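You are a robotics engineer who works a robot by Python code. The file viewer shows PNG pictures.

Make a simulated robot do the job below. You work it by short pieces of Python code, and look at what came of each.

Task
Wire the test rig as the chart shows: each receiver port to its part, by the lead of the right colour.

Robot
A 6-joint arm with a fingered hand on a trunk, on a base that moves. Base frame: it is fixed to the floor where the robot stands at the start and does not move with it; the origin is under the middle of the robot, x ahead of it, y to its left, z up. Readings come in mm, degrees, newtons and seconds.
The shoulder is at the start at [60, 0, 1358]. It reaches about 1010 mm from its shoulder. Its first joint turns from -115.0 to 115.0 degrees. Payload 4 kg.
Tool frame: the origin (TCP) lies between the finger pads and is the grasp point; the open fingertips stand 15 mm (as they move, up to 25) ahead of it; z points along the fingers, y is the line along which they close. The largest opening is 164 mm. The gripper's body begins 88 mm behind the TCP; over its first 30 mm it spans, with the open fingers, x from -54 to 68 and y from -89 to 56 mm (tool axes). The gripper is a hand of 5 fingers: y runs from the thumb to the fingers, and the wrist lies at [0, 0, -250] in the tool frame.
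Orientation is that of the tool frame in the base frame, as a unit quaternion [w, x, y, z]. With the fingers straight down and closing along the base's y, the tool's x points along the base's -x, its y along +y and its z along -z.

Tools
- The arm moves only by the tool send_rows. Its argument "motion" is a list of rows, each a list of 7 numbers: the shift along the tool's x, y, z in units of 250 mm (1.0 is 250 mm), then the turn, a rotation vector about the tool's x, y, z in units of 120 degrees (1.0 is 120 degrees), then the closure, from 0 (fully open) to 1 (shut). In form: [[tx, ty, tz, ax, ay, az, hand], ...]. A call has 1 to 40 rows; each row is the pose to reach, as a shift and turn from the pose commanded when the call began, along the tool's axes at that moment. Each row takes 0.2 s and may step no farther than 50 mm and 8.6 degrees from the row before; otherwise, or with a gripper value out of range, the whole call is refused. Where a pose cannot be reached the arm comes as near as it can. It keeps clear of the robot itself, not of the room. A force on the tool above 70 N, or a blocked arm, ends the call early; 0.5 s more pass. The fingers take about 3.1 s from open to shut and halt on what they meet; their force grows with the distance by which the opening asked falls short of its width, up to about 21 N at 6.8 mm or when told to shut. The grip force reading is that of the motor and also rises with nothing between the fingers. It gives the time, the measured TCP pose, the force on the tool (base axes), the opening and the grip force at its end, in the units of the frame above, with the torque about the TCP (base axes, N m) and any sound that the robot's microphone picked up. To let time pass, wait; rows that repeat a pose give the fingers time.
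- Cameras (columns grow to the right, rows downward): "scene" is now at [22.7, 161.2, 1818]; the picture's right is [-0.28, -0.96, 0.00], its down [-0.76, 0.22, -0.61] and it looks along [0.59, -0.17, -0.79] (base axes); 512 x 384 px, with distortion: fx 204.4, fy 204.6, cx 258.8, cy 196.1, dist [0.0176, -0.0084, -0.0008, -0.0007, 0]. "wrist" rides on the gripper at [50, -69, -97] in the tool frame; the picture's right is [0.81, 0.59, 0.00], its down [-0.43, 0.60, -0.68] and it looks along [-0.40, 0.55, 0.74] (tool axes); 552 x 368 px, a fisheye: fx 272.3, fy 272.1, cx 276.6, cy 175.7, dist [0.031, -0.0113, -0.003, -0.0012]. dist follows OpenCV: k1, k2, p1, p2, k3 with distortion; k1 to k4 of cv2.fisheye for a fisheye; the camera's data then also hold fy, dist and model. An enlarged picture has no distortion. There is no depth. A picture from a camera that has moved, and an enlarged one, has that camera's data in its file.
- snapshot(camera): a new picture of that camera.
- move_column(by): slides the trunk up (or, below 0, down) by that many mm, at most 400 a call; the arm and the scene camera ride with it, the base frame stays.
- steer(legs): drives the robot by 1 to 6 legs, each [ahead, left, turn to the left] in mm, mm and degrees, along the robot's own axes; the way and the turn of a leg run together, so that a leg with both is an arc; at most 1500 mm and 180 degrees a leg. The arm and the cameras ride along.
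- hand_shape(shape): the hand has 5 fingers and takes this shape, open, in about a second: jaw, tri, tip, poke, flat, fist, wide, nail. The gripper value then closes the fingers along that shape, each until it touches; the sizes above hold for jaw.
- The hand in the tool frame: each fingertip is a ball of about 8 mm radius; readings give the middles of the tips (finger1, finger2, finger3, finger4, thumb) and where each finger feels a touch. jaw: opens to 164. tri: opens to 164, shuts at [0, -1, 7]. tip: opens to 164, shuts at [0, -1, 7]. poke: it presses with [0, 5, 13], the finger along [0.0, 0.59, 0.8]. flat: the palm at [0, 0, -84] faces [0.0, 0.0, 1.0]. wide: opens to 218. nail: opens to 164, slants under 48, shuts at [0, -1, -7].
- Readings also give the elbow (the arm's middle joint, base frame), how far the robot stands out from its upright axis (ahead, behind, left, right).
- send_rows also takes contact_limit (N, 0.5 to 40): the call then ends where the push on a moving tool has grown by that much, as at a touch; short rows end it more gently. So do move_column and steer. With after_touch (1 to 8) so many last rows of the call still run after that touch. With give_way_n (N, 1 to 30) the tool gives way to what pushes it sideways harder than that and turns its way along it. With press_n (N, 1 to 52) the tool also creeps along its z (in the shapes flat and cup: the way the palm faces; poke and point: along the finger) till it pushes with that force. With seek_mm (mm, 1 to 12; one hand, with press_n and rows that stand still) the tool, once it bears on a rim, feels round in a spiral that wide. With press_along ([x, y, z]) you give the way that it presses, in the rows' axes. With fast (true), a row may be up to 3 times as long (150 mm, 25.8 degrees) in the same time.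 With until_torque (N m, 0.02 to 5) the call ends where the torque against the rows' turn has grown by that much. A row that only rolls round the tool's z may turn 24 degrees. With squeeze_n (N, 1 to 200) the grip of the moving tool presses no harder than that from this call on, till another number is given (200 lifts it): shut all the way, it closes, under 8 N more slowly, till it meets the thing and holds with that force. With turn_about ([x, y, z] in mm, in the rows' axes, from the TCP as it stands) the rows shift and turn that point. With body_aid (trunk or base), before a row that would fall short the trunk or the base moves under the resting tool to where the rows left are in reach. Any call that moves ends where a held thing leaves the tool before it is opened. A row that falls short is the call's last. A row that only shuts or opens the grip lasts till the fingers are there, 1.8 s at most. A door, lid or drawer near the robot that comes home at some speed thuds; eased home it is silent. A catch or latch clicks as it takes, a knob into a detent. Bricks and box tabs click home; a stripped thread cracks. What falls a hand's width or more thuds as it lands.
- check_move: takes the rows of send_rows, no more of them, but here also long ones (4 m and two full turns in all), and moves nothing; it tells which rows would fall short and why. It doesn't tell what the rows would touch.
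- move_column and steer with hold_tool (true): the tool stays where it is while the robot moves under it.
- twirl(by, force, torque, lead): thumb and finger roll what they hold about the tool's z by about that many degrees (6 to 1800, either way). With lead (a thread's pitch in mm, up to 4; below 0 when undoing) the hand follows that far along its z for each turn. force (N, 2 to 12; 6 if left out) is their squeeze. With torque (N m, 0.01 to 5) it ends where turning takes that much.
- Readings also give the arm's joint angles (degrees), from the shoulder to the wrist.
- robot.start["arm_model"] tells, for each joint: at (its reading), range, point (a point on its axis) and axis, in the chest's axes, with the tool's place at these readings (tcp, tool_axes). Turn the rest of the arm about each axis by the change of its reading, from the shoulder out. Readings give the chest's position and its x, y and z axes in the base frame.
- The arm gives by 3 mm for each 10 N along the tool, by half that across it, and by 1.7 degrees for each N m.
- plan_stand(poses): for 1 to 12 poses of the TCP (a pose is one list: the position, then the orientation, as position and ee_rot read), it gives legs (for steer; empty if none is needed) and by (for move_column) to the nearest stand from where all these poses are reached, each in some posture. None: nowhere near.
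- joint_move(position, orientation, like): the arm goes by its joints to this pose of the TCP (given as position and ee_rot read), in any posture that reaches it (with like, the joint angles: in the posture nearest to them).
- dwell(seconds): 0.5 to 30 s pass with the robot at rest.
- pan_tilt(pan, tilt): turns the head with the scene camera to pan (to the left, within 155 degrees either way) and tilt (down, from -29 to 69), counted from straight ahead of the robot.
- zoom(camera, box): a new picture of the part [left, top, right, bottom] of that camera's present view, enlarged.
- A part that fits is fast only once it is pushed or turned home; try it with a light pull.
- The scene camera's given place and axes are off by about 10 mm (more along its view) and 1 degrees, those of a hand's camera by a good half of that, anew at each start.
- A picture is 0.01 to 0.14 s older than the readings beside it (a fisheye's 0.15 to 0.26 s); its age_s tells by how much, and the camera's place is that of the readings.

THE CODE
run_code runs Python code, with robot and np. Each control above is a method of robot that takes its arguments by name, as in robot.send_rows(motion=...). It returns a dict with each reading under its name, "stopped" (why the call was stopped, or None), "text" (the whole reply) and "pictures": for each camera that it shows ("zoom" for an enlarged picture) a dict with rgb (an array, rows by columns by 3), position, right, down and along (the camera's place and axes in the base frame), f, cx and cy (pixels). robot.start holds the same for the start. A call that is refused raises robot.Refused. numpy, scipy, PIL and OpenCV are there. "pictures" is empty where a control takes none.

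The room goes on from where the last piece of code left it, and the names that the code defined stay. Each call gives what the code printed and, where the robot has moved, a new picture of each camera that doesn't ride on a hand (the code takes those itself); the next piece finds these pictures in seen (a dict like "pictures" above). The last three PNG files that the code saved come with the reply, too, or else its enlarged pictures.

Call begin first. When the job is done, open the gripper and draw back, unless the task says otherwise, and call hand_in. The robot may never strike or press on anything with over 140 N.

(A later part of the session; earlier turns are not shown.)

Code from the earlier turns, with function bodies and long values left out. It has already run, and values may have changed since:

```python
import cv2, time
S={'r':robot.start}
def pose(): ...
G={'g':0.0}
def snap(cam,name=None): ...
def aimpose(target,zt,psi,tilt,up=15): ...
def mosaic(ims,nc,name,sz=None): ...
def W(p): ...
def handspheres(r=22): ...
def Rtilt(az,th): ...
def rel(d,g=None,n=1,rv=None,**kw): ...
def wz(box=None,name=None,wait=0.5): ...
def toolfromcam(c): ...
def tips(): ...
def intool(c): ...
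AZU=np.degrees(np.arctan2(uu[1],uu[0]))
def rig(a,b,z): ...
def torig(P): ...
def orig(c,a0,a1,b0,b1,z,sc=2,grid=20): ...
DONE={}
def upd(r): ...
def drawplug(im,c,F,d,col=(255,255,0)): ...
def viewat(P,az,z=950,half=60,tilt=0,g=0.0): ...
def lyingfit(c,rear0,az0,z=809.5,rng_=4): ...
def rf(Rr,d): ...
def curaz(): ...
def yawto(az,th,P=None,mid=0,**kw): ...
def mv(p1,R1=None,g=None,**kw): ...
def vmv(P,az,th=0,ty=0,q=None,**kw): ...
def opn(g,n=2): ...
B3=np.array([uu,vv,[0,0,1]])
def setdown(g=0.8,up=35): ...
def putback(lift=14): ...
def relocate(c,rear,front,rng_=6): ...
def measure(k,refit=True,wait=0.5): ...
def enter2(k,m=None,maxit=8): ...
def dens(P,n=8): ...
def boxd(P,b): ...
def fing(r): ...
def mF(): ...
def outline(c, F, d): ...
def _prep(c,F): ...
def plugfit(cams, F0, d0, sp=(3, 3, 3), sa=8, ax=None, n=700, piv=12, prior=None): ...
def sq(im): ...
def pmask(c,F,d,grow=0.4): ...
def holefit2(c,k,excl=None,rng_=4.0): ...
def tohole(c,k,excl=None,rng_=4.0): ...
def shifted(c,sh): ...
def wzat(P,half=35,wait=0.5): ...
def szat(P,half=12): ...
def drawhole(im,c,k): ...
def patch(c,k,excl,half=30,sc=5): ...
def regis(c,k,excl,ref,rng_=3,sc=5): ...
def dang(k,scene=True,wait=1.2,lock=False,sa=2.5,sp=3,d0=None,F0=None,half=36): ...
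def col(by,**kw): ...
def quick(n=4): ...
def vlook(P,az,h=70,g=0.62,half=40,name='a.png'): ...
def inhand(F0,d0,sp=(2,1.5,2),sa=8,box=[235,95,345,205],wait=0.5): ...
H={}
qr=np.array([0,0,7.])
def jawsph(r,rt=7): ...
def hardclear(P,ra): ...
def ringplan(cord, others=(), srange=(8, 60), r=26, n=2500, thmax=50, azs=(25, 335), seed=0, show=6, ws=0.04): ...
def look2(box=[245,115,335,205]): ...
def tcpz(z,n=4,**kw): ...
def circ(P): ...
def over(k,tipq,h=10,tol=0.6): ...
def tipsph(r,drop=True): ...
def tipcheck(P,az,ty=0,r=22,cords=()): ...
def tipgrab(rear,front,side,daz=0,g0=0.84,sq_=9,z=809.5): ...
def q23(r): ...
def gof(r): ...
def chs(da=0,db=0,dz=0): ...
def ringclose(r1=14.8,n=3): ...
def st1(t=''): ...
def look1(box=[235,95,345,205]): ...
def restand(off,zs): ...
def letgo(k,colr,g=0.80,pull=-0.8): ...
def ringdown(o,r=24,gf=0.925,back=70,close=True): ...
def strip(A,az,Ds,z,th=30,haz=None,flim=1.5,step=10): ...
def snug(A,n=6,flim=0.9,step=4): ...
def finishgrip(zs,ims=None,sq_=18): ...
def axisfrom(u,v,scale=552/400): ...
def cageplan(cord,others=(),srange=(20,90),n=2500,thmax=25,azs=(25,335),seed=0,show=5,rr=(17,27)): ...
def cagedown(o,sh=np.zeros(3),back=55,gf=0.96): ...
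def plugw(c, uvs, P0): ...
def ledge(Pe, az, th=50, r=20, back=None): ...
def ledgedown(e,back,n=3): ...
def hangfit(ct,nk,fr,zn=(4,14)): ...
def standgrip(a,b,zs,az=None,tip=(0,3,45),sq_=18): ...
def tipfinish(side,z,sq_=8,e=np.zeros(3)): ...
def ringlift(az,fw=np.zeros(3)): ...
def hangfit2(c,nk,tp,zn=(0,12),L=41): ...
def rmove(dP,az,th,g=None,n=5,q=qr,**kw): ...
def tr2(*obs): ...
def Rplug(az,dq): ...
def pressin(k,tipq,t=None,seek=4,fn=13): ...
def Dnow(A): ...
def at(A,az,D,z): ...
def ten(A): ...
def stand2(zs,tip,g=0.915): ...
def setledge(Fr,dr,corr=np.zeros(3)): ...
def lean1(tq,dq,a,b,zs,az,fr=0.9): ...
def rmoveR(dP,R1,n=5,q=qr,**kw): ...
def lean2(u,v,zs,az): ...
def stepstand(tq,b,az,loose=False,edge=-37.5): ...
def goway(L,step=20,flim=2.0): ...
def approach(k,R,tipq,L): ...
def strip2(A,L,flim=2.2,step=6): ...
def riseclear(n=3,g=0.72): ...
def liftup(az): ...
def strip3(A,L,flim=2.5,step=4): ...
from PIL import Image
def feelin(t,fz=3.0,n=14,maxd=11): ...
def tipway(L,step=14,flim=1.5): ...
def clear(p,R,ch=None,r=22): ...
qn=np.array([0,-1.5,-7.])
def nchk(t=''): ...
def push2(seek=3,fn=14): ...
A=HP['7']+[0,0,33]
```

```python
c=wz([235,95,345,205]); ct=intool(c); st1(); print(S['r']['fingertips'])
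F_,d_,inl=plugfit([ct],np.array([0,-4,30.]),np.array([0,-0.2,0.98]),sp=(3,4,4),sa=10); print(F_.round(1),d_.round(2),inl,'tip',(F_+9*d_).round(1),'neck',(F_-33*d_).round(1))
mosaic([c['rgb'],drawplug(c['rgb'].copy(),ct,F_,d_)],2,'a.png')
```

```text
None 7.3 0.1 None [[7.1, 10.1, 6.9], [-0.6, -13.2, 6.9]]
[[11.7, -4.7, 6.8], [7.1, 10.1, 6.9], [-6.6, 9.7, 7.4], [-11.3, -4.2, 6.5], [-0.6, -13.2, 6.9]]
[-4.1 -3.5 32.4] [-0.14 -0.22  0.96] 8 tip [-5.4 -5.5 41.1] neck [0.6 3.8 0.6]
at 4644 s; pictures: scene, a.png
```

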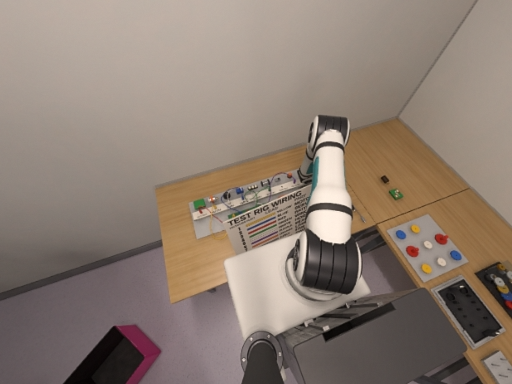

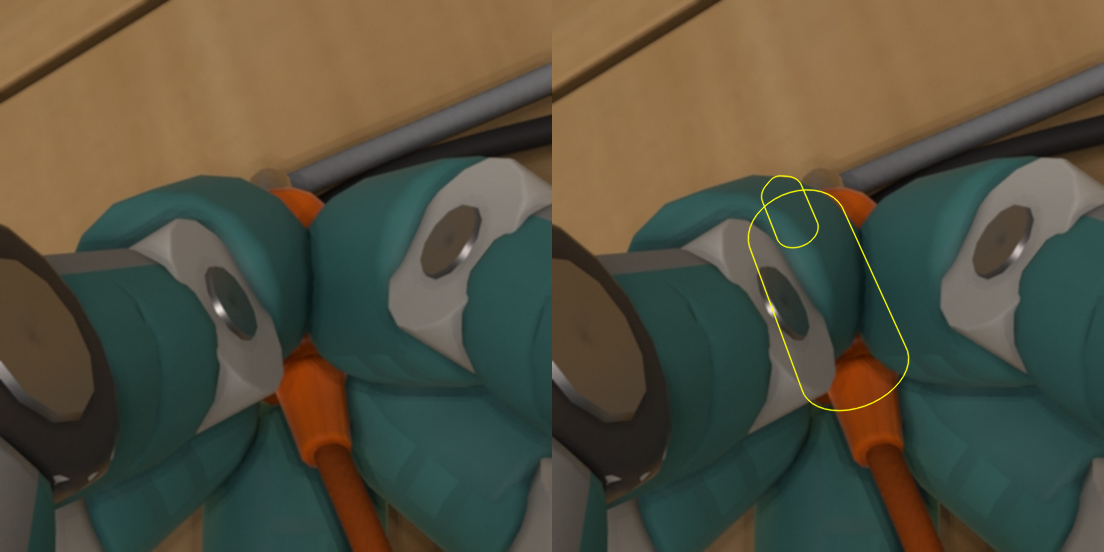

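```python
ims=[]
for P,az,th in [((36,-440,862),274,50),((25,-425,878),274,28),((12,-412,880),274,0)]:
    for tr in range(2):
        r=vmv(rig(*P),az,th,0,qr,step=6,astep=4)
        if not r['stopped']: break
    print(round(Dnow(A)),mF(),S['r']['finger_gap'],S['r'].get('touch')); c=wz([235,95,345,205],wait=0); ims.append(c['rgb'])
s=szat(rig(12,-412,850),10); ims.append(s['rgb']); mosaic(ims,2,'a.png',(552,552))
```

```text
366 [ 0.04 -0.06  0.14] 7.3 None
351 [-0.05 -0.03 -0.25] 7.3 None
338 [ 0.24  0.33 -0.02] 7.3 None
at 4651 s; pictures: scene, b.png, a.png
```

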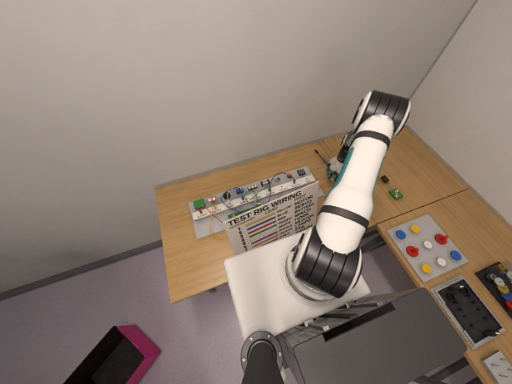

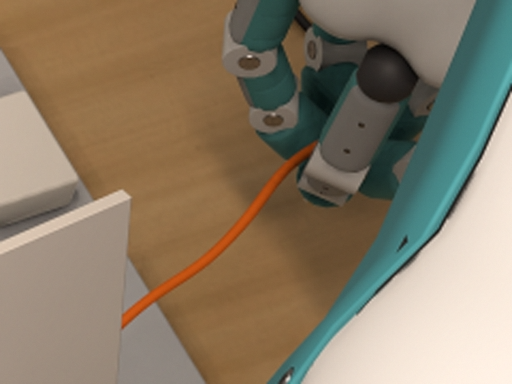

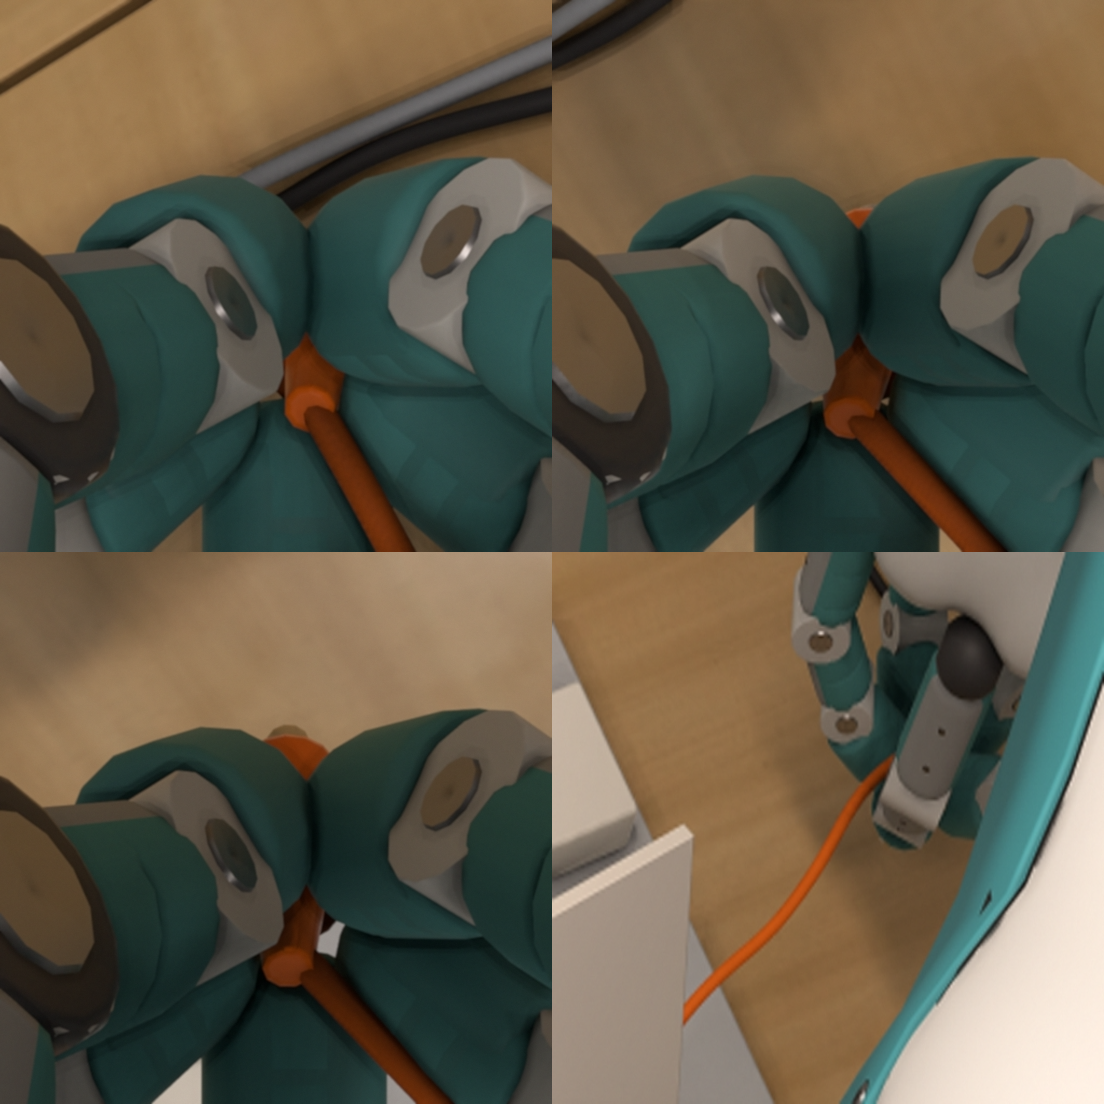

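```python
out=hangfit2(c,(287,415),(287,178),zn=(0,10))
```

```text
neck [-1.1 -1.1  0. ] tip [ 1.3 -1.9 40.9] d [ 0.06 -0.02  1.  ] | world tip [  10.4 -412.9  848.7] dir [-0.05 -0.02 -1.  ]
neck [-2.1  0.5  2. ] tip [ 0.6 -0.9 42.9] d [ 0.07 -0.03  1.  ] | world tip [  10.9 -411.8  846.8] dir [-0.06 -0.03 -1.  ]
neck [-3.  2.  4.] tip [-0.   0.2 44.8] d [ 0.07 -0.04  1.  ] | world tip [  11.5 -410.7  844.8] dir [-0.06 -0.05 -1.  ]
neck [-4.   3.6  6. ] tip [-0.6  1.3 46.8] d [ 0.08 -0.06  1.  ] | world tip [  12.1 -409.6  842.9] dir [-0.07 -0.06 -1.  ]
neck [-5.   5.1  8. ] tip [-1.3  2.3 48.7] d [ 0.09 -0.07  0.99] | world tip [  12.6 -408.5  840.9] dir [-0.08 -0.07 -0.99]
neck [-5.9  6.7 10. ] tip [-1.9  3.4 50.7] d [ 0.1  -0.08  0.99] | world tip [  13.2 -407.4  839. ] dir [-0.09 -0.09 -0.99]
at 4651 s; pictures: none, as the robot has not moved
```

```python
stand2(803,(0.8,-1.2,42.0),g=0.917); print(H['tipz'])
```

```text
38.200000000000045 [ 0.68 -0.73  4.74] [[7.3, -3.4, 8.0], [5.9, 4.8, 7.8], [-3.7, 5.2, 8.6], [-6.9, -1.8, 9.1], [-0.2, -6.6, 9.3]]
False 32.0 [-0.15 -0.1  -0.37] None
shut gap 7.1 ff 18.2 f2 [6.8 9.8 5.8] f3 [-6.4  9.1  5.8]
[[5.9, -1.8, 6.7], [4.5, 5.2, 7.0], [-3.0, 6.2, 6.0], [-6.1, -1.0, 6.2], [0.1, -6.0, 5.9]] [0.02 0.1  0.6 ]
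held None 7.1 17.9 [[6.1, -1.9, 6.5], [4.9, 5.0, 6.6], [-3.6, 6.3, 6.0], [-6.4, -0.8, 6.2], [0.0, -5.8, 5.7]] [[6.8, 9.8, 5.8], [0.4, -10.9, 6.3]]
32.0
at 4664 s; pictures: scene, a.png
```

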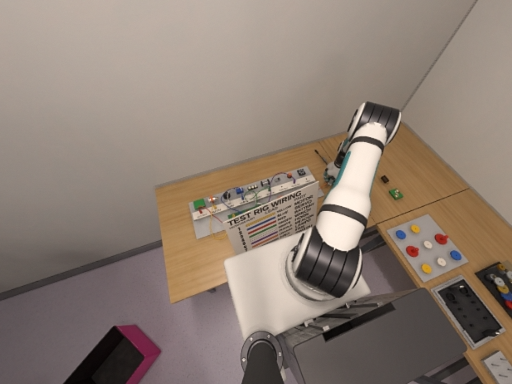

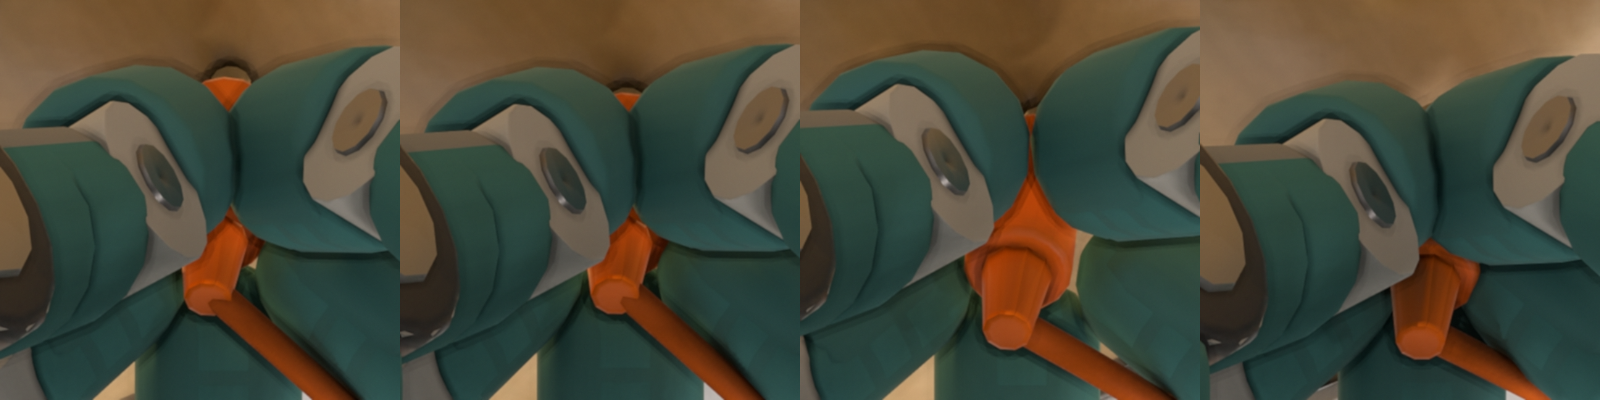

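```python
tipq,dq=axisfrom(220,341); S['heard']=None
goway([((15,-395,910),274),((25,-335,1030),274),((50,-220,1130),265),((70,-110,1170),245),((90,-70,1165),190)],step=18); print(round(Dnow(A)))
c=szat(rig(80,-60,980),60)
goway([((150,-20,1100),180),((165,-10,1000),178)],step=14); print(round(Dnow(A)))
c2=szat(rig(100,-50,900),45); w=wz([0,0,551,367],wait=0); mosaic([c['rgb'],c2['rgb'],w['rgb']],3,'a.png',(560,440))
```

```text
neck [ -0.7  -0.9 -10. ] ring [0.1 0.5 6.7] tip [ 0.9  1.9 32. ] tilt 5.2
(15, -395, 910) 274 [ 0.41 -0.24 -0.2 ] 18.0 None None
(25, -335, 1030) 274 [ 0.57 -0.05 -0.08] 17.9 None None
(50, -220, 1130) 265 [ 0.19 -0.14 -0.33] 17.9 None None
(70, -110, 1170) 245 [ 0.02 -0.47  0.16] 18.2 None None
(90, -70, 1165) 190 [ 0.32  0.2  -0.18] 17.7 None None
321
(150, -20, 1100) 180 [-0.41  0.26 -0.29] 17.5 None None
(165, -10, 1000) 178 [ 0.24 -0.02 -0.13] 18.3 None None
229
at 4682 s; pictures: scene, b.png, a.png
```

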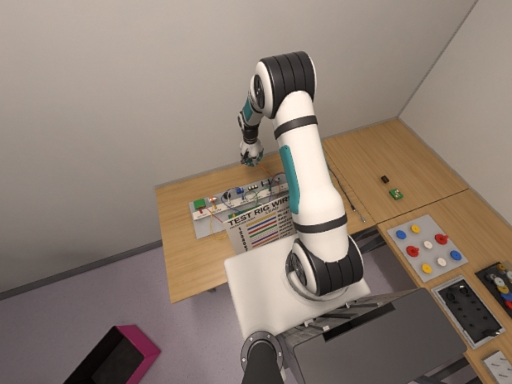

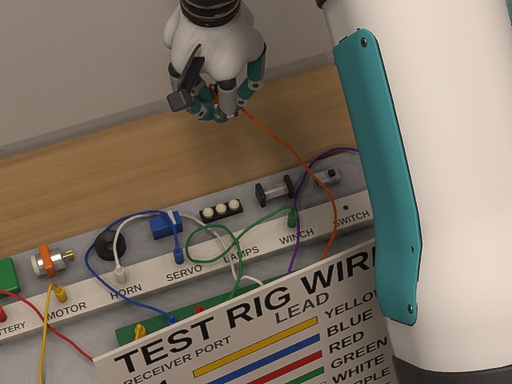

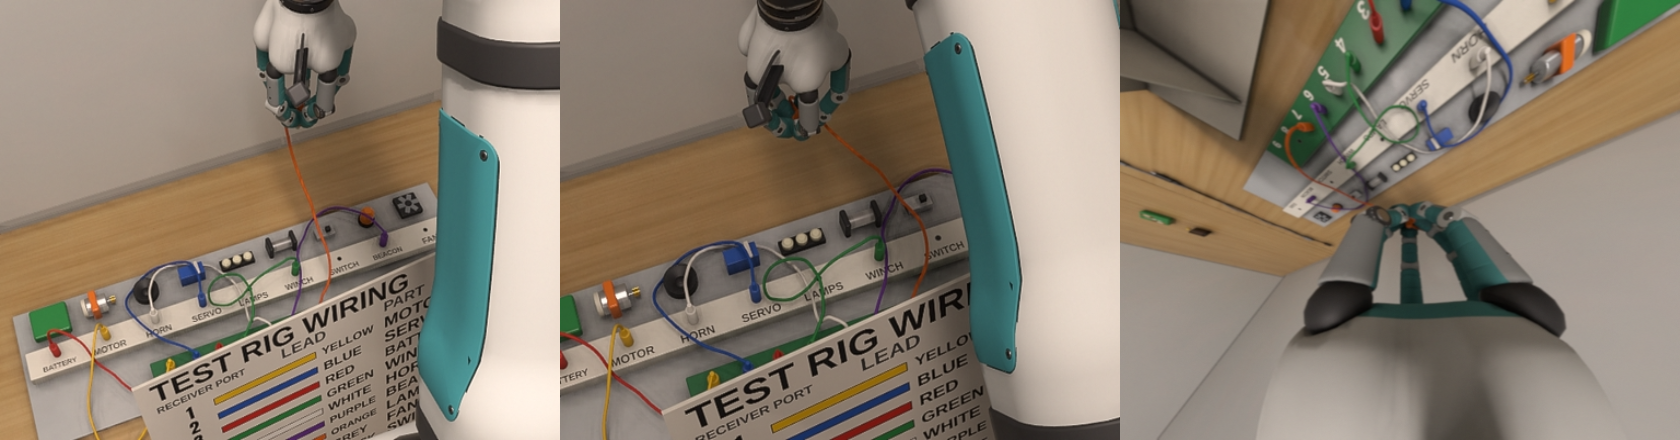

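```python
goway([((262,40,1000),178),((268,30,900),178)],step=14); print(round(Dnow(A)))
c=szat(rig(130,-50,860),45)
goway([((200,10,885),178),((145,-8,882),176)],step=10)
c2=szat(rig(130,-50,860),45); w=wz([0,0,551,367],wait=0); mosaic([c['rgb'],c2['rgb'],w['rgb']],3,'a.png',(560,440))
```

```text
(262, 40, 1000) 178 [ 0.03 -0.23 -0.57] 18.2 None None
(268, 30, 900) 178 [-0.3   0.25 -0.21] 18.0 None None
291
(200, 10, 885) 178 [ 0.18 -0.06  0.14] 18.7 None None
(145, -8, 882) 176 [-0.08 -0.17  0.06] 17.8 None None
at 4692 s; pictures: scene, b.png, a.png
```

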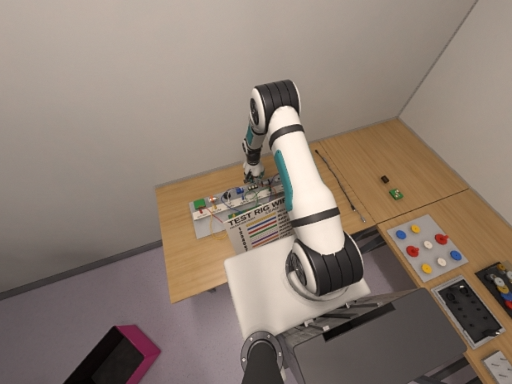

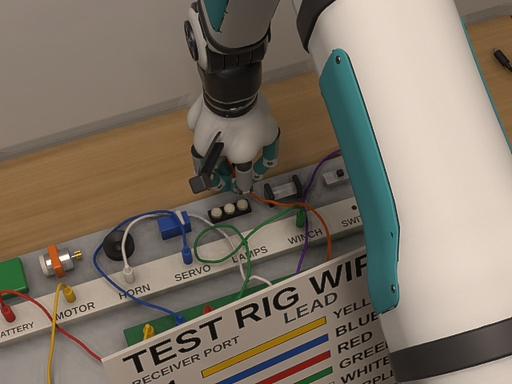

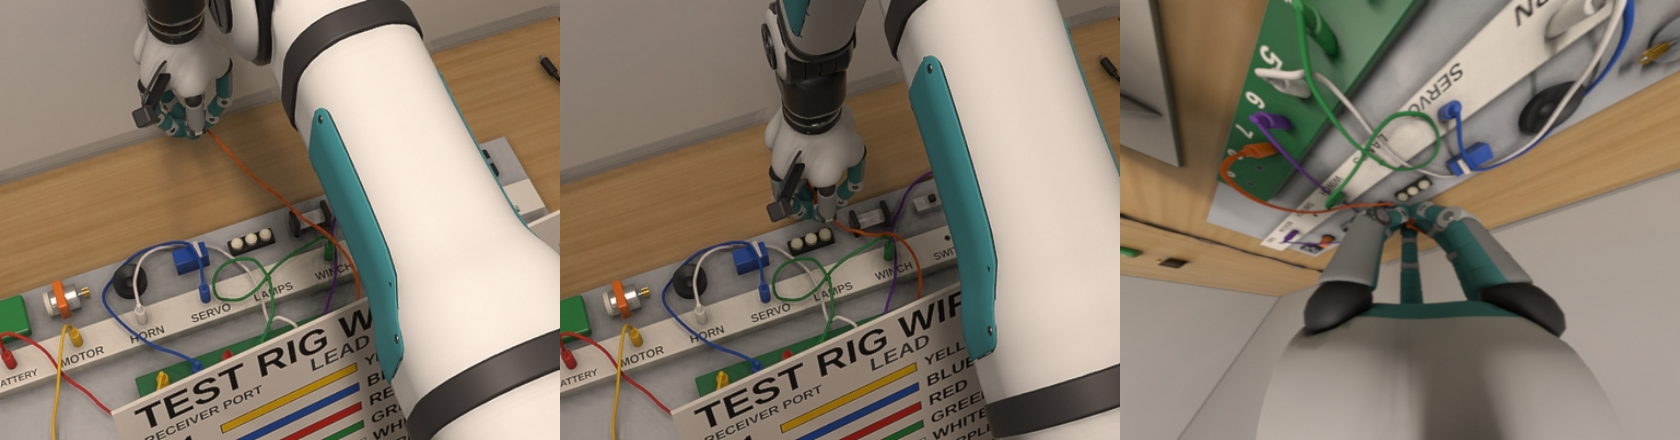

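```python
w=wz([180,70,400,290]); c=szat(rig(145,-8,875),13); mosaic([w['rgb'],cv2.resize(c['rgb'],(736,552))[:,92:644]],2,'a.png'); st1()
```

```text
None 7.1 17.8 [[5.3, -2.2, 5.3], [4.5, 4.6, 6.4], [-3.1, 5.9, 5.9], [-5.9, -1.1, 5.5], [-0.7, -6.3, 5.6]] [[6.8, 9.8, 5.8], [0.4, -10.9, 6.3]]
at 4692 s; pictures: scene, b.png, a.png
```

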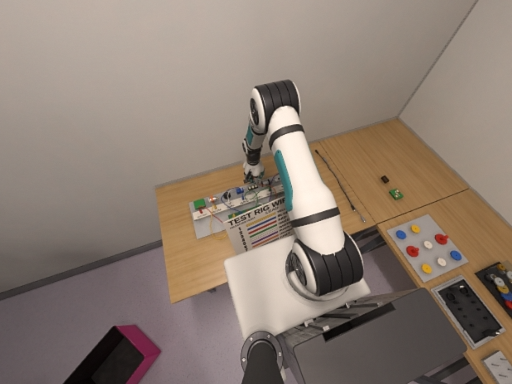

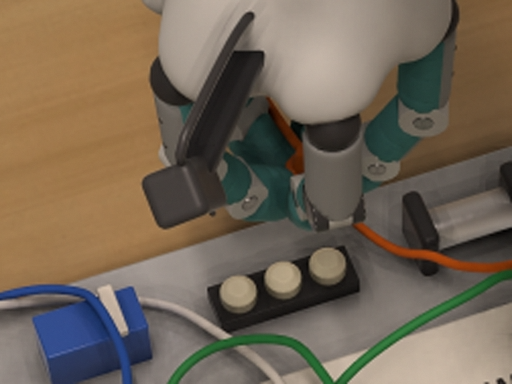

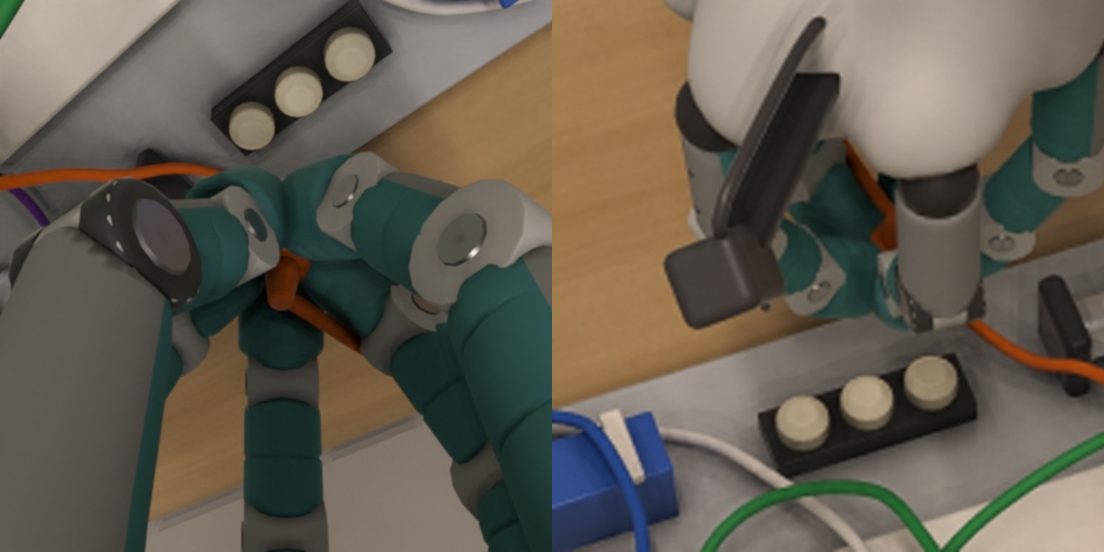

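```python
ims=[]
for P,az in [((150,-8,905),140),((150,-8,905),95)]:
    goway([(P,az)],step=10); w=wz([150,40,430,320]); c=szat(rig(130,-30,880),20); ims+= [w['rgb'],cv2.resize(c['rgb'],(736,552))[:,92:644]]
mosaic(ims,2,'a.png')
```

```text
(150, -8, 905) 140 [-0.16 -0.03 -0.25] 17.6 None None
(150, -8, 905) 95 [ 0.24 -0.07 -0.29] 18.0 None None
at 4698 s; pictures: scene, b.png, a.png
```

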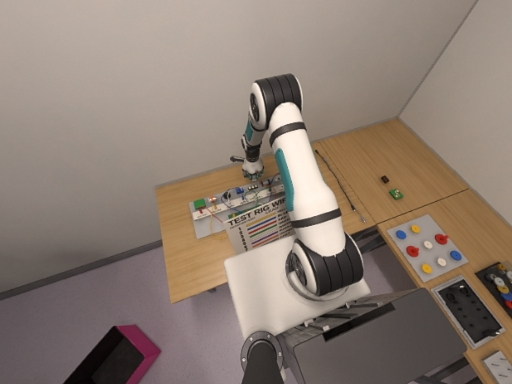

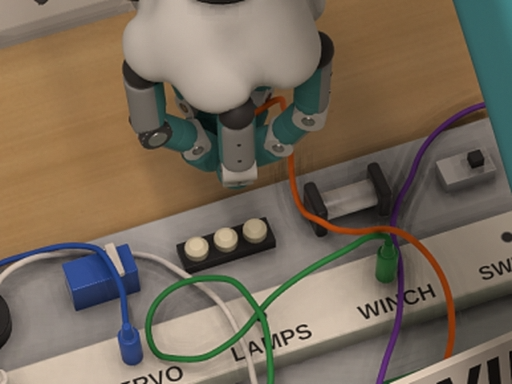

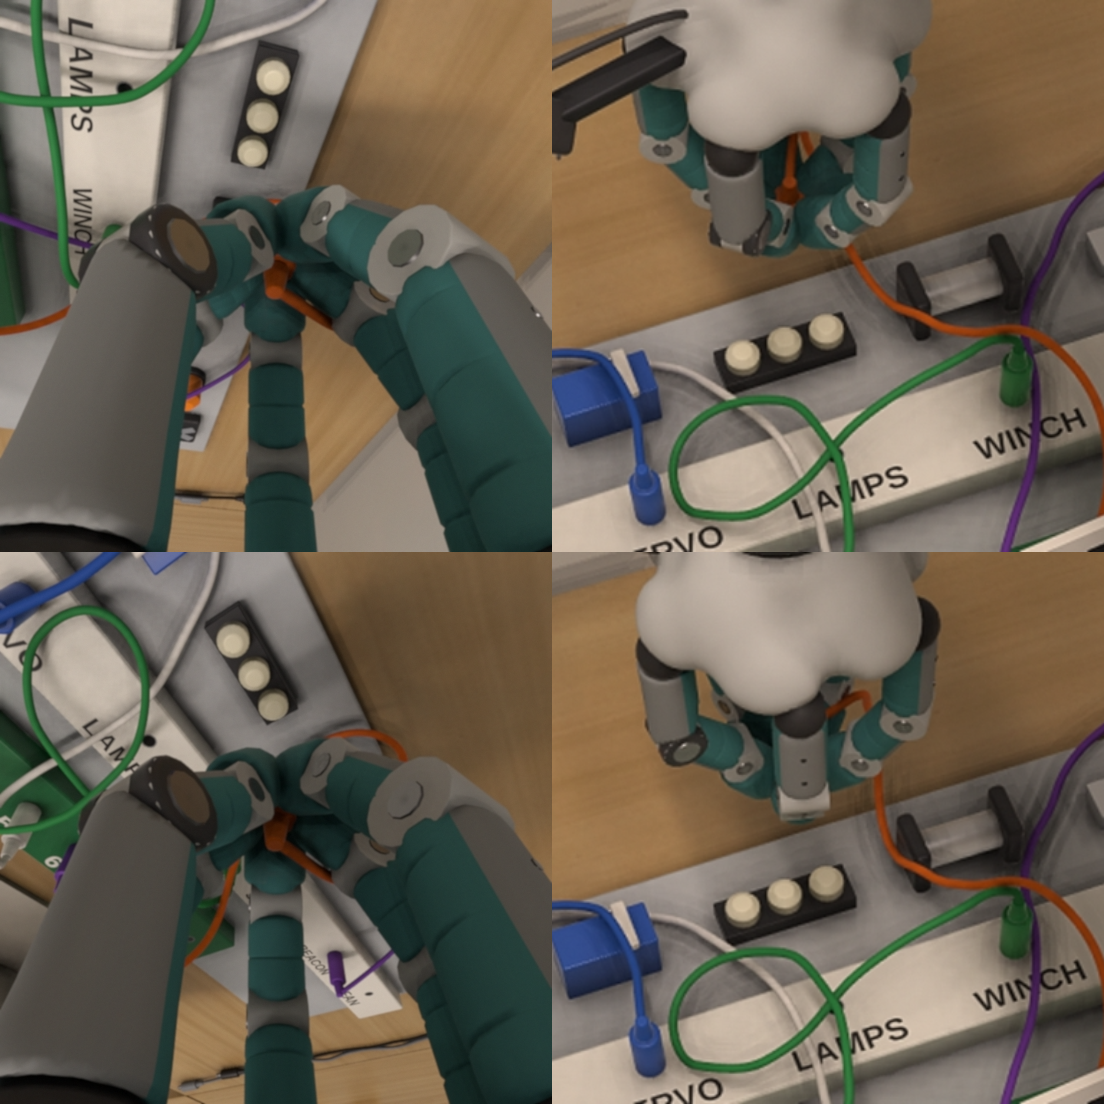

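```python
c=wz([245,115,335,205],wait=0); Image.fromarray(cv2.resize(c['rgb'],(400,400))).save('c.png')
R=Rplug(98,dq); print(clear(rig(86,0,817)-R@tipq,R,r=14))
t=approach('LAMPS',R,tipq,[(132,-18,858),(118,-20,842),(100,-10,840),(86,0,840)])
c=szat(rig(100,-10,860),16)
```

```text
{'q': array([ 3., 64., 97., 10., 23., 69.]), 'm': 50.4, 'chart': 148.0, 'wall': 198.0, 'table': 32.8}
(132, -18, 858) [0.29 0.04 0.04] None
(118, -20, 842) [-0.08 -0.14  0.19] None
(100, -10, 840) [-0.04  0.31  0.03] None
(86, 0, 840) [ 0.42 -0.25  0.06] None
tip [-1.4  1.4 15.1] hole 45
tip [-0.1  0.6 12.6] hole 44
tip [ 0.1 -0.6 11.7] hole 50
at 4708 s; pictures: scene, c.png, a.png, b.png
```

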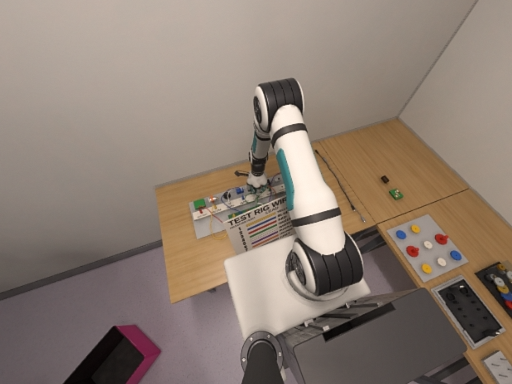

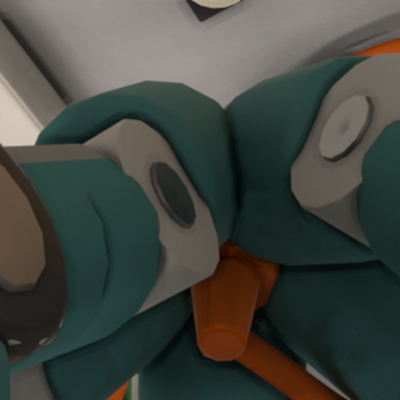

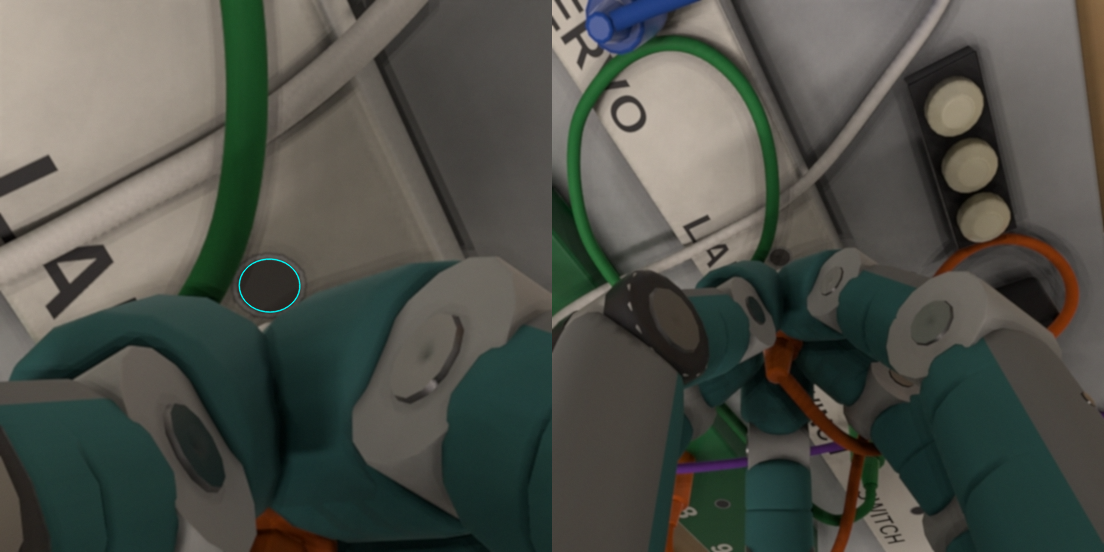

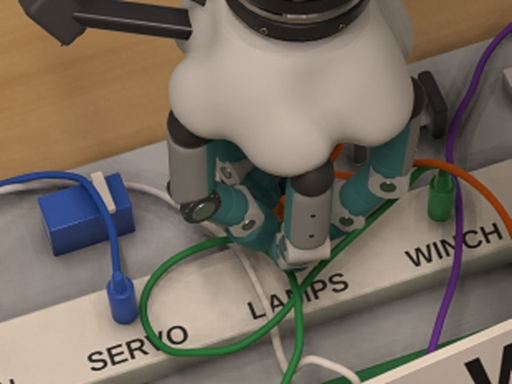

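```python
dd,f=feelin(t)
ok=S['heard'] is not None
if not ok: ok=push2(seek=(0 if dd>3 else 3))
c=wz([190,30,430,270],'a.png')
```

```text
-1.5 [-0.64 -1.72  0.58] None
-0.2 [-1.52 -0.07  1.4 ] None
0.4 [-0.95  0.02  2.4 ] None
0.6 [-0.09 -0.21  3.24] None
   >> heard: snap
stopped in row 3: it sank and bears again, or is held from two sides; the commanded pose is now the measured one depth 8.5 [-0.56  1.15 -7.9 ] [-0.34 -0.33  6.01] heard: snap 7.2 17.9
at 4718 s; pictures: scene, a.png
```

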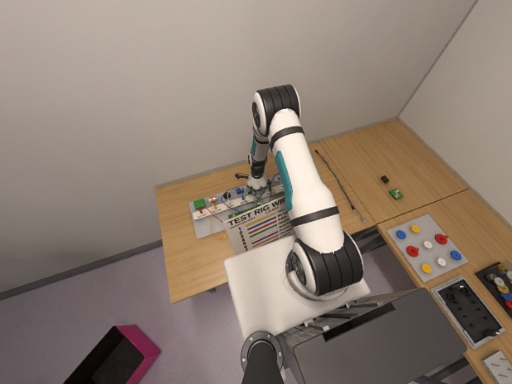

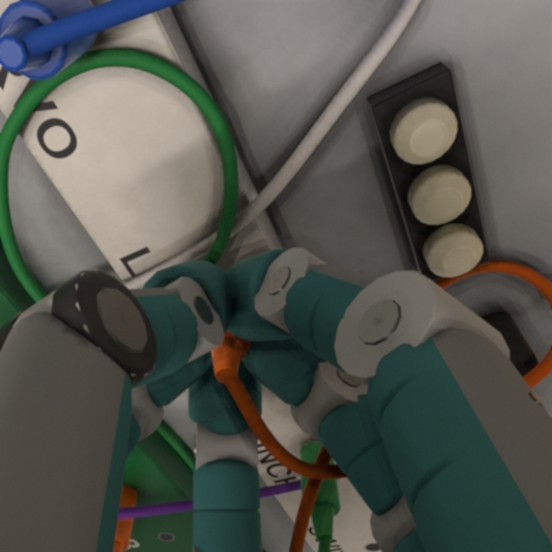

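```python
def letgo2(k,colr,g=0.81,pull=-0.8,n=5):
    S['heard']=None
    for i in range(8):
        f=mF()
        if f[2]<pull: break
        rel([0,0,0.7 if f[2]>3 else 0.35],n=2)
    print('pull',mF(),'tcp z',pose()[0][2],S['heard']); opn(g,3); ims=[wz([190,50,410,270])['rgb']]; print('open',mF(),S['r'].get('touch'))
    for i in range(n):
        r=rel([0,0,18],n=4,contact_limit=1.8); f=mF(); print(r['stopped'],f,S['r'].get('touch'),S['heard'])
        if i in (1,n-1) or r['stopped']: ims.append(wz([190,50,410,270],wait=0)['rgb'])
        if r['stopped'] or S['heard'] or f[2]<-1.3: break
    if S['heard'] is None: DONE[k]=colr
    mosaic(ims,3,'a.png',(480,480))
letgo2('LAMPS','orange'); c=szat(rig(90,-30,860),20)
```

```text
pull [-0.05  2.26 -2.51] tcp z 851.2 None
open [0.03 0.35 0.1 ] None
None [ 0.32  0.23 -0.12] None None
None [0.34 0.32 0.21] None None
None [ 0.03 -0.11 -0.16] None None
None [-0.29  0.1  -0.35] None None
None [0.31 0.04 0.1 ] None None
at 4735 s; pictures: scene, a.png, b.png
```

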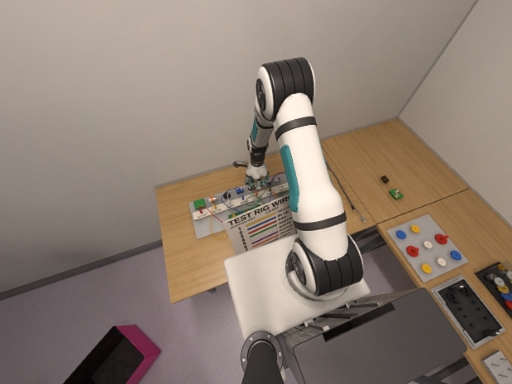

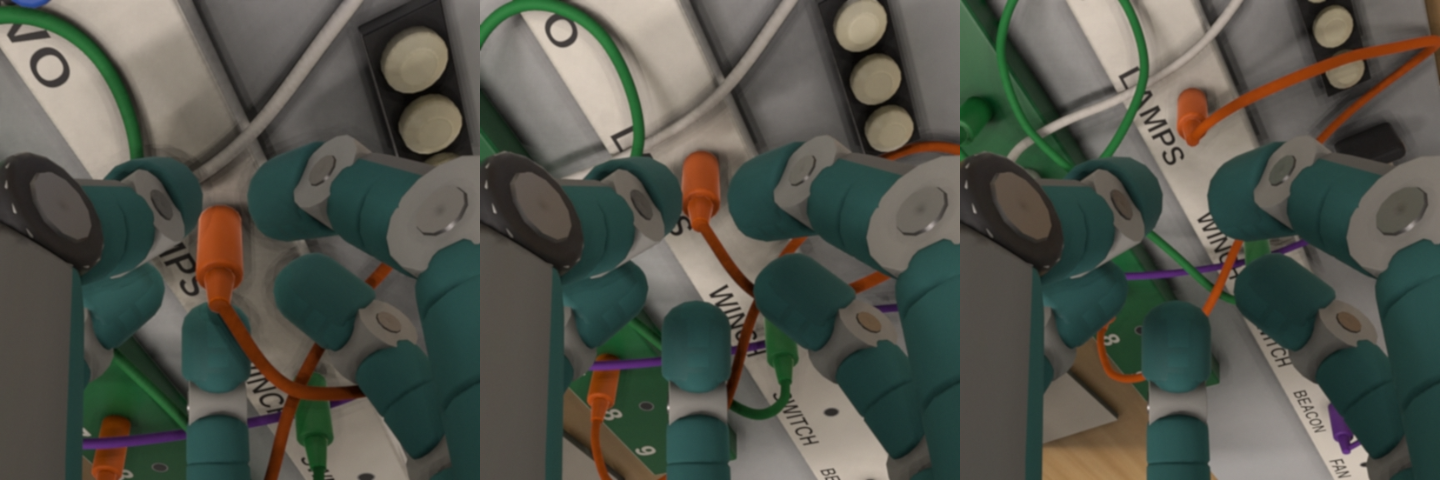

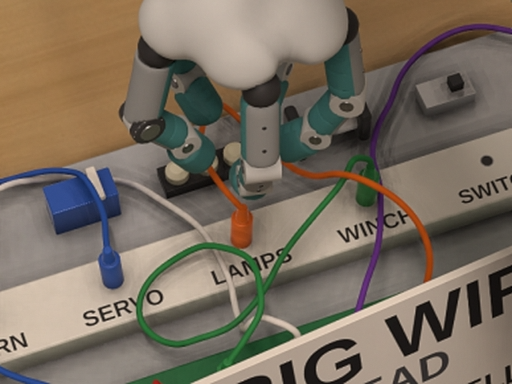

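```python
riseclear(2); print(DONE)
goway([((70,-90,1010),90)],step=30)
cB=viewat(rig(30,-120,850),125,z=1000,half=90,g=0.3)
cA=viewat(rig(30,-120,850),30,z=1000,half=90,g=0.3); print(torig(cA['position']),torig(cB['position']))
mosaic([cA['rgb'],cB['rgb']],2,'a.png')
```

```text
clear [-0.44  0.22 -0.25]
{'5': 'white', 'BATTERY': 'red', '3': 'red', 'HORN': 'white', 'SERVO': 'blue', '2': 'blue', 'WINCH': 'green', '4': 'green', 'MOTOR': 'yellow', '1': 'yellow', '6': 'purple', 'BEACON': 'purple', '7': 'orange', 'LAMPS': 'orange'}
(70, -90, 1010) 90 [-0.16 -0.04  0.19] 0.0 None None
[ 171.85 -127.44 1096.52] [  23.8    20.61 1097.74]
at 4747 s; pictures: scene, a.png
```

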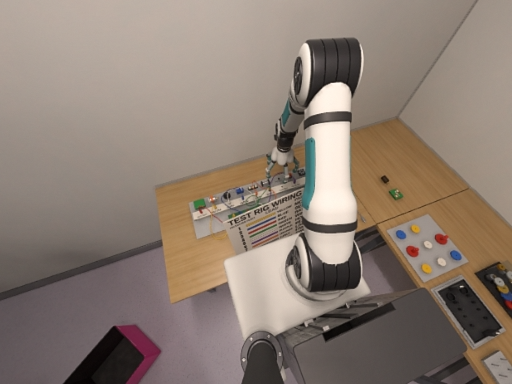

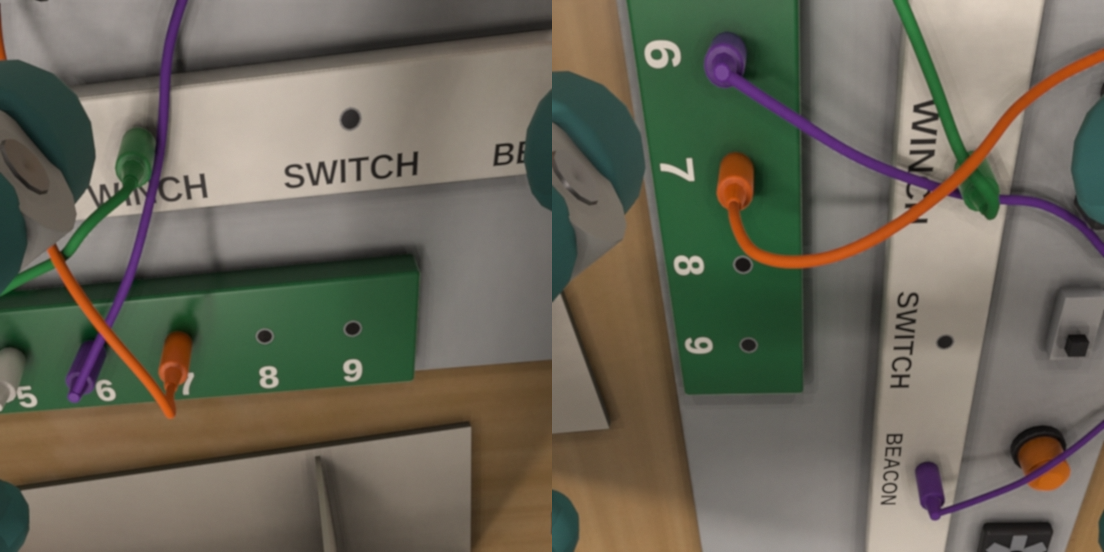

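```python
goway([((70,-300,1020),60),((-60,-420,1020),120)],step=30)
p,R=aimpose(rig(0,-465,805),1080,AZU+130-90,0,up=14); mv(p,R,g=0.0); wT=W(snap('wrist')); im=orig(wT,-280,300,-540,-380,806,sc=2,grid=40); im=np.ascontiguousarray(np.rot90(im,-1))
c=viewat(rig(-190,-465,806),200,z=930,half=80,g=0.0); im2=orig(c,-270,-110,-520,-410,807,sc=4,grid=20)
Image.fromarray(im).save('o.png'); Image.fromarray(im2).save('a.png')
```

```text
(70, -300, 1020) 60 [ 0.4   0.02 -0.12] 0.1 None None
(-60, -420, 1020) 120 [-0.43 -0.18  0.08] 0.1 None None
at 4758 s; pictures: scene, o.png, a.png
```

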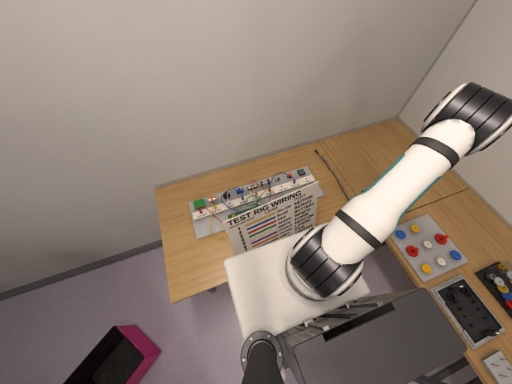

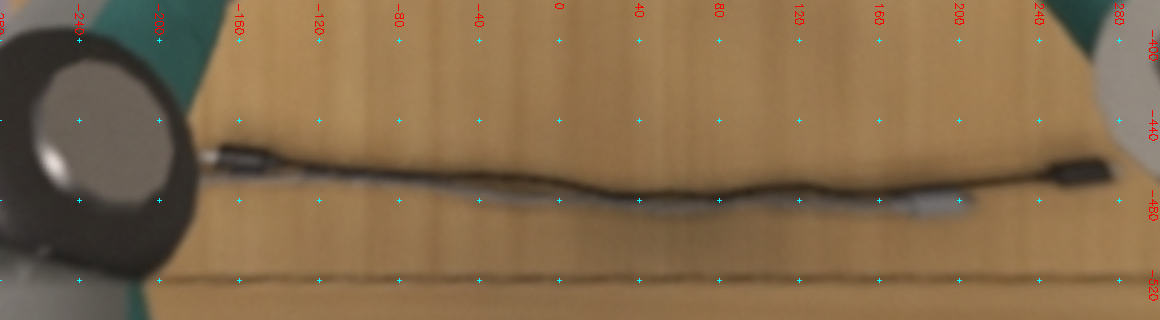

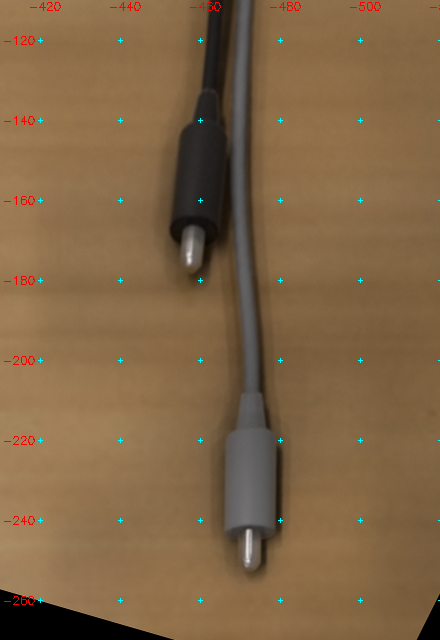

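```python
def nailgrab(rear,front,side,z=809.0,daz=0,lift=30,minsc=14):
    opn(0.855,4); ft=np.array(S['r']['fingertips']); q=np.array([0,(ft[1:3,1].mean()+ft[4,1])/2,ft[[1,2,4],2].mean()])
    Rr=rig(rear[0],rear[1],z); azp=np.degrees(np.arctan2(front[1]-rear[1],front[0]-rear[0])); d=B3.T@np.array([np.cos(np.radians(azp)),np.sin(np.radians(azp)),0]); haz=azp-90*side+daz; Pm=Rr+12*d
    print('hand az',haz%360,q.round(1),clear(Pm-Rtilt(AZU+haz,0)@q,Rtilt(AZU+haz,0),r=20))
    if abs(curaz()-haz%360)>50: yawto(haz,0,Pm+[0,0,110])
    vmv(Pm+[0,0,60],haz,0,0,q); vmv(Pm+[0,0,24],haz,0,0,q)
    c0=wz([200,60,400,260]); p,R_=toolfromcam(c0); R2,d2,sc=lyingfit(c0,Rr,AZU+azp,z=z,rng_=3)
    if sc<minsc or np.linalg.norm(R2-Rr)>4: R2,d2=Rr,d; print('keep the first estimate')
    e=R2+12*d2-(p+R_@q); print(rf(R2,d2),round(sc),B3@e); im0=drawplug(c0['rgb'].copy(),c0,R2+24*d2,d2)
    rel([e[0],e[1],e[2]+6.5],n=5); g=G['g']
    r=upd(robot.send_rows(motion=[[0,0,0,0,0,0,g]]*4,press_n=3)); print(r['stopped'],tips()[:,2].round(1),r.get('touch')); c1=wz([220,80,380,240],wait=0)
    if tips()[[1,2,4],2].max()>z+4.5: mosaic([im0,c1['rgb']],2,'a.png',(460,460)); raise RuntimeError('tips high')
    r=upd(robot.send_rows(motion=[[0,0,0,0,0,0,1.0]]*4,press_n=3,squeeze_n=5)); G['g']=1.0
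    r=rel([0,0,lift],n=max(3,int(lift/8))); st1('lift'); im=inhand([-12*side,-1,-7],[-side,0,0],box=[225,100,345,220])
    mosaic([im0,c1['rgb'],im],3,'a.png',(460,460)); assert S['r']['finger_gap']>8 and not r['stopped']
rg_,fg_=relocate(c,(-217.5,-472.5),(-241.5,-472.5),3)
upd(robot.hand_shape(shape='nail')); G['g']=0.0; S['heard']=None
nailgrab(rg_,fg_,+1)
```

```text
found [-219.15 -472.35] [-243.14 -472.02] 31
hand az 89.20334202166035 [ 0.  -2.3 -7.9] {'q': array([70., 72., 89.,  0., 19., 21.]), 'm': 41.9, 'chart': 161.0, 'wall': 511.0, 'table': -13.9}
(array([-220.56, -471.39]), array([-244.55, -470.86])) 16 [ -1.44   2.02 -23.66]
None [815.2 812.6 812.8 815.9 811.3] None
lift None 8.9 5.2 [None, [7.3, 4.5, -1.9], [-7.1, 4.5, -1.5], None, [0.2, -7.7, -5.1]] [[7.3, 12.1, -7.2], [-0.1, -11.8, -7.2]]
in hand: centre [-0.1 -1.8 -4.3] pitch -1.0 d [-1.    0.   -0.02] inl 14 gap 8.9 ff 4.6
at 4777 s; pictures: scene, a.png
```

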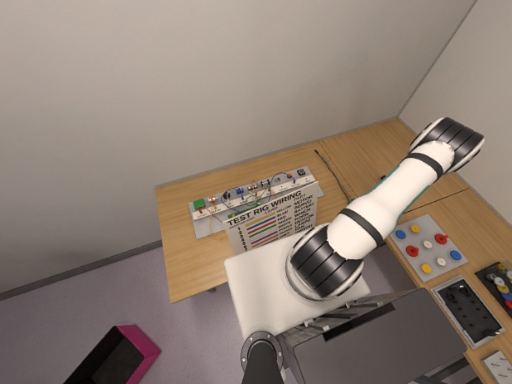

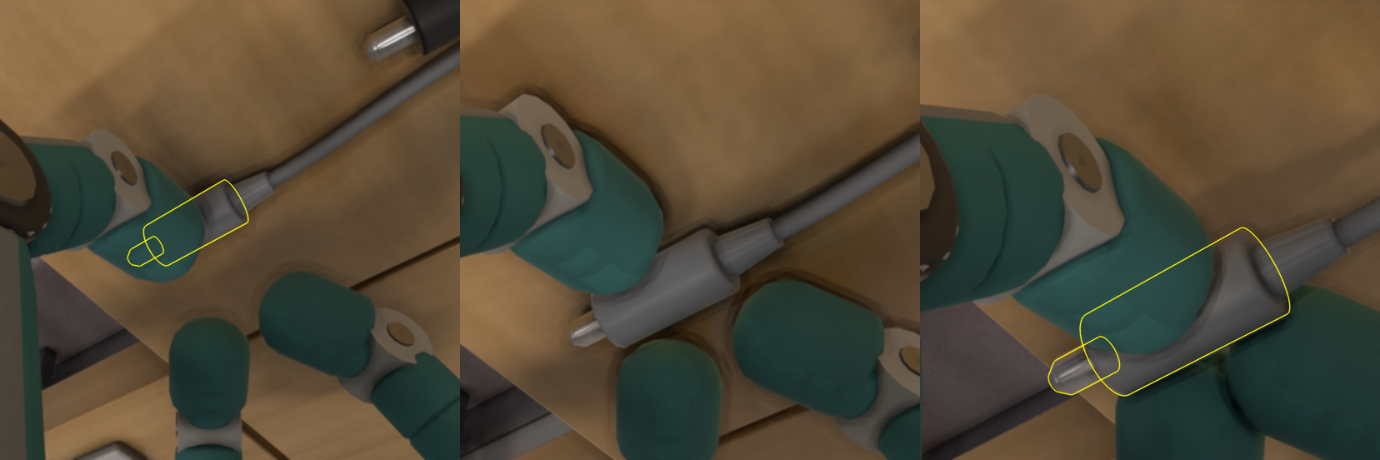

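```python
vmv(rig(-215,-530,832),98,0,0,qn,step=14); vmv(rig(-190,-562,830),105,0,0,qn,step=14); st1()
r=rel([0,0,-17],n=8,contact_limit=2); print(r['stopped'],tips()[:,2].round(0),mF())
opn(0.84,3); rel([0,0,60],n=4)
opn(0.6,2); c=viewat(rig(-160,-480,806),200,z=930,half=90,g=0.6); im2=orig(c,-240,-80,-580,-420,807,sc=4,grid=20); Image.fromarray(im2).save('a.png'); print(S['heard'])
```

```text
None 9.0 5.4 [None, [6.8, 4.2, -0.9], [-8.1, 4.1, -1.7], None, [0.2, -6.8, -3.9]] [[7.3, 12.1, -7.2], [0.1, -13.5, -7.0]]
stopped in row 8: the force on the tool changed by as much as was asked; the commanded pose now lies on the row's line, as far along as the tool got [806. 816. 816. 805. 816.] [ 0.22 -0.01  1.31]
None
at 4791 s; pictures: scene, a.png
```

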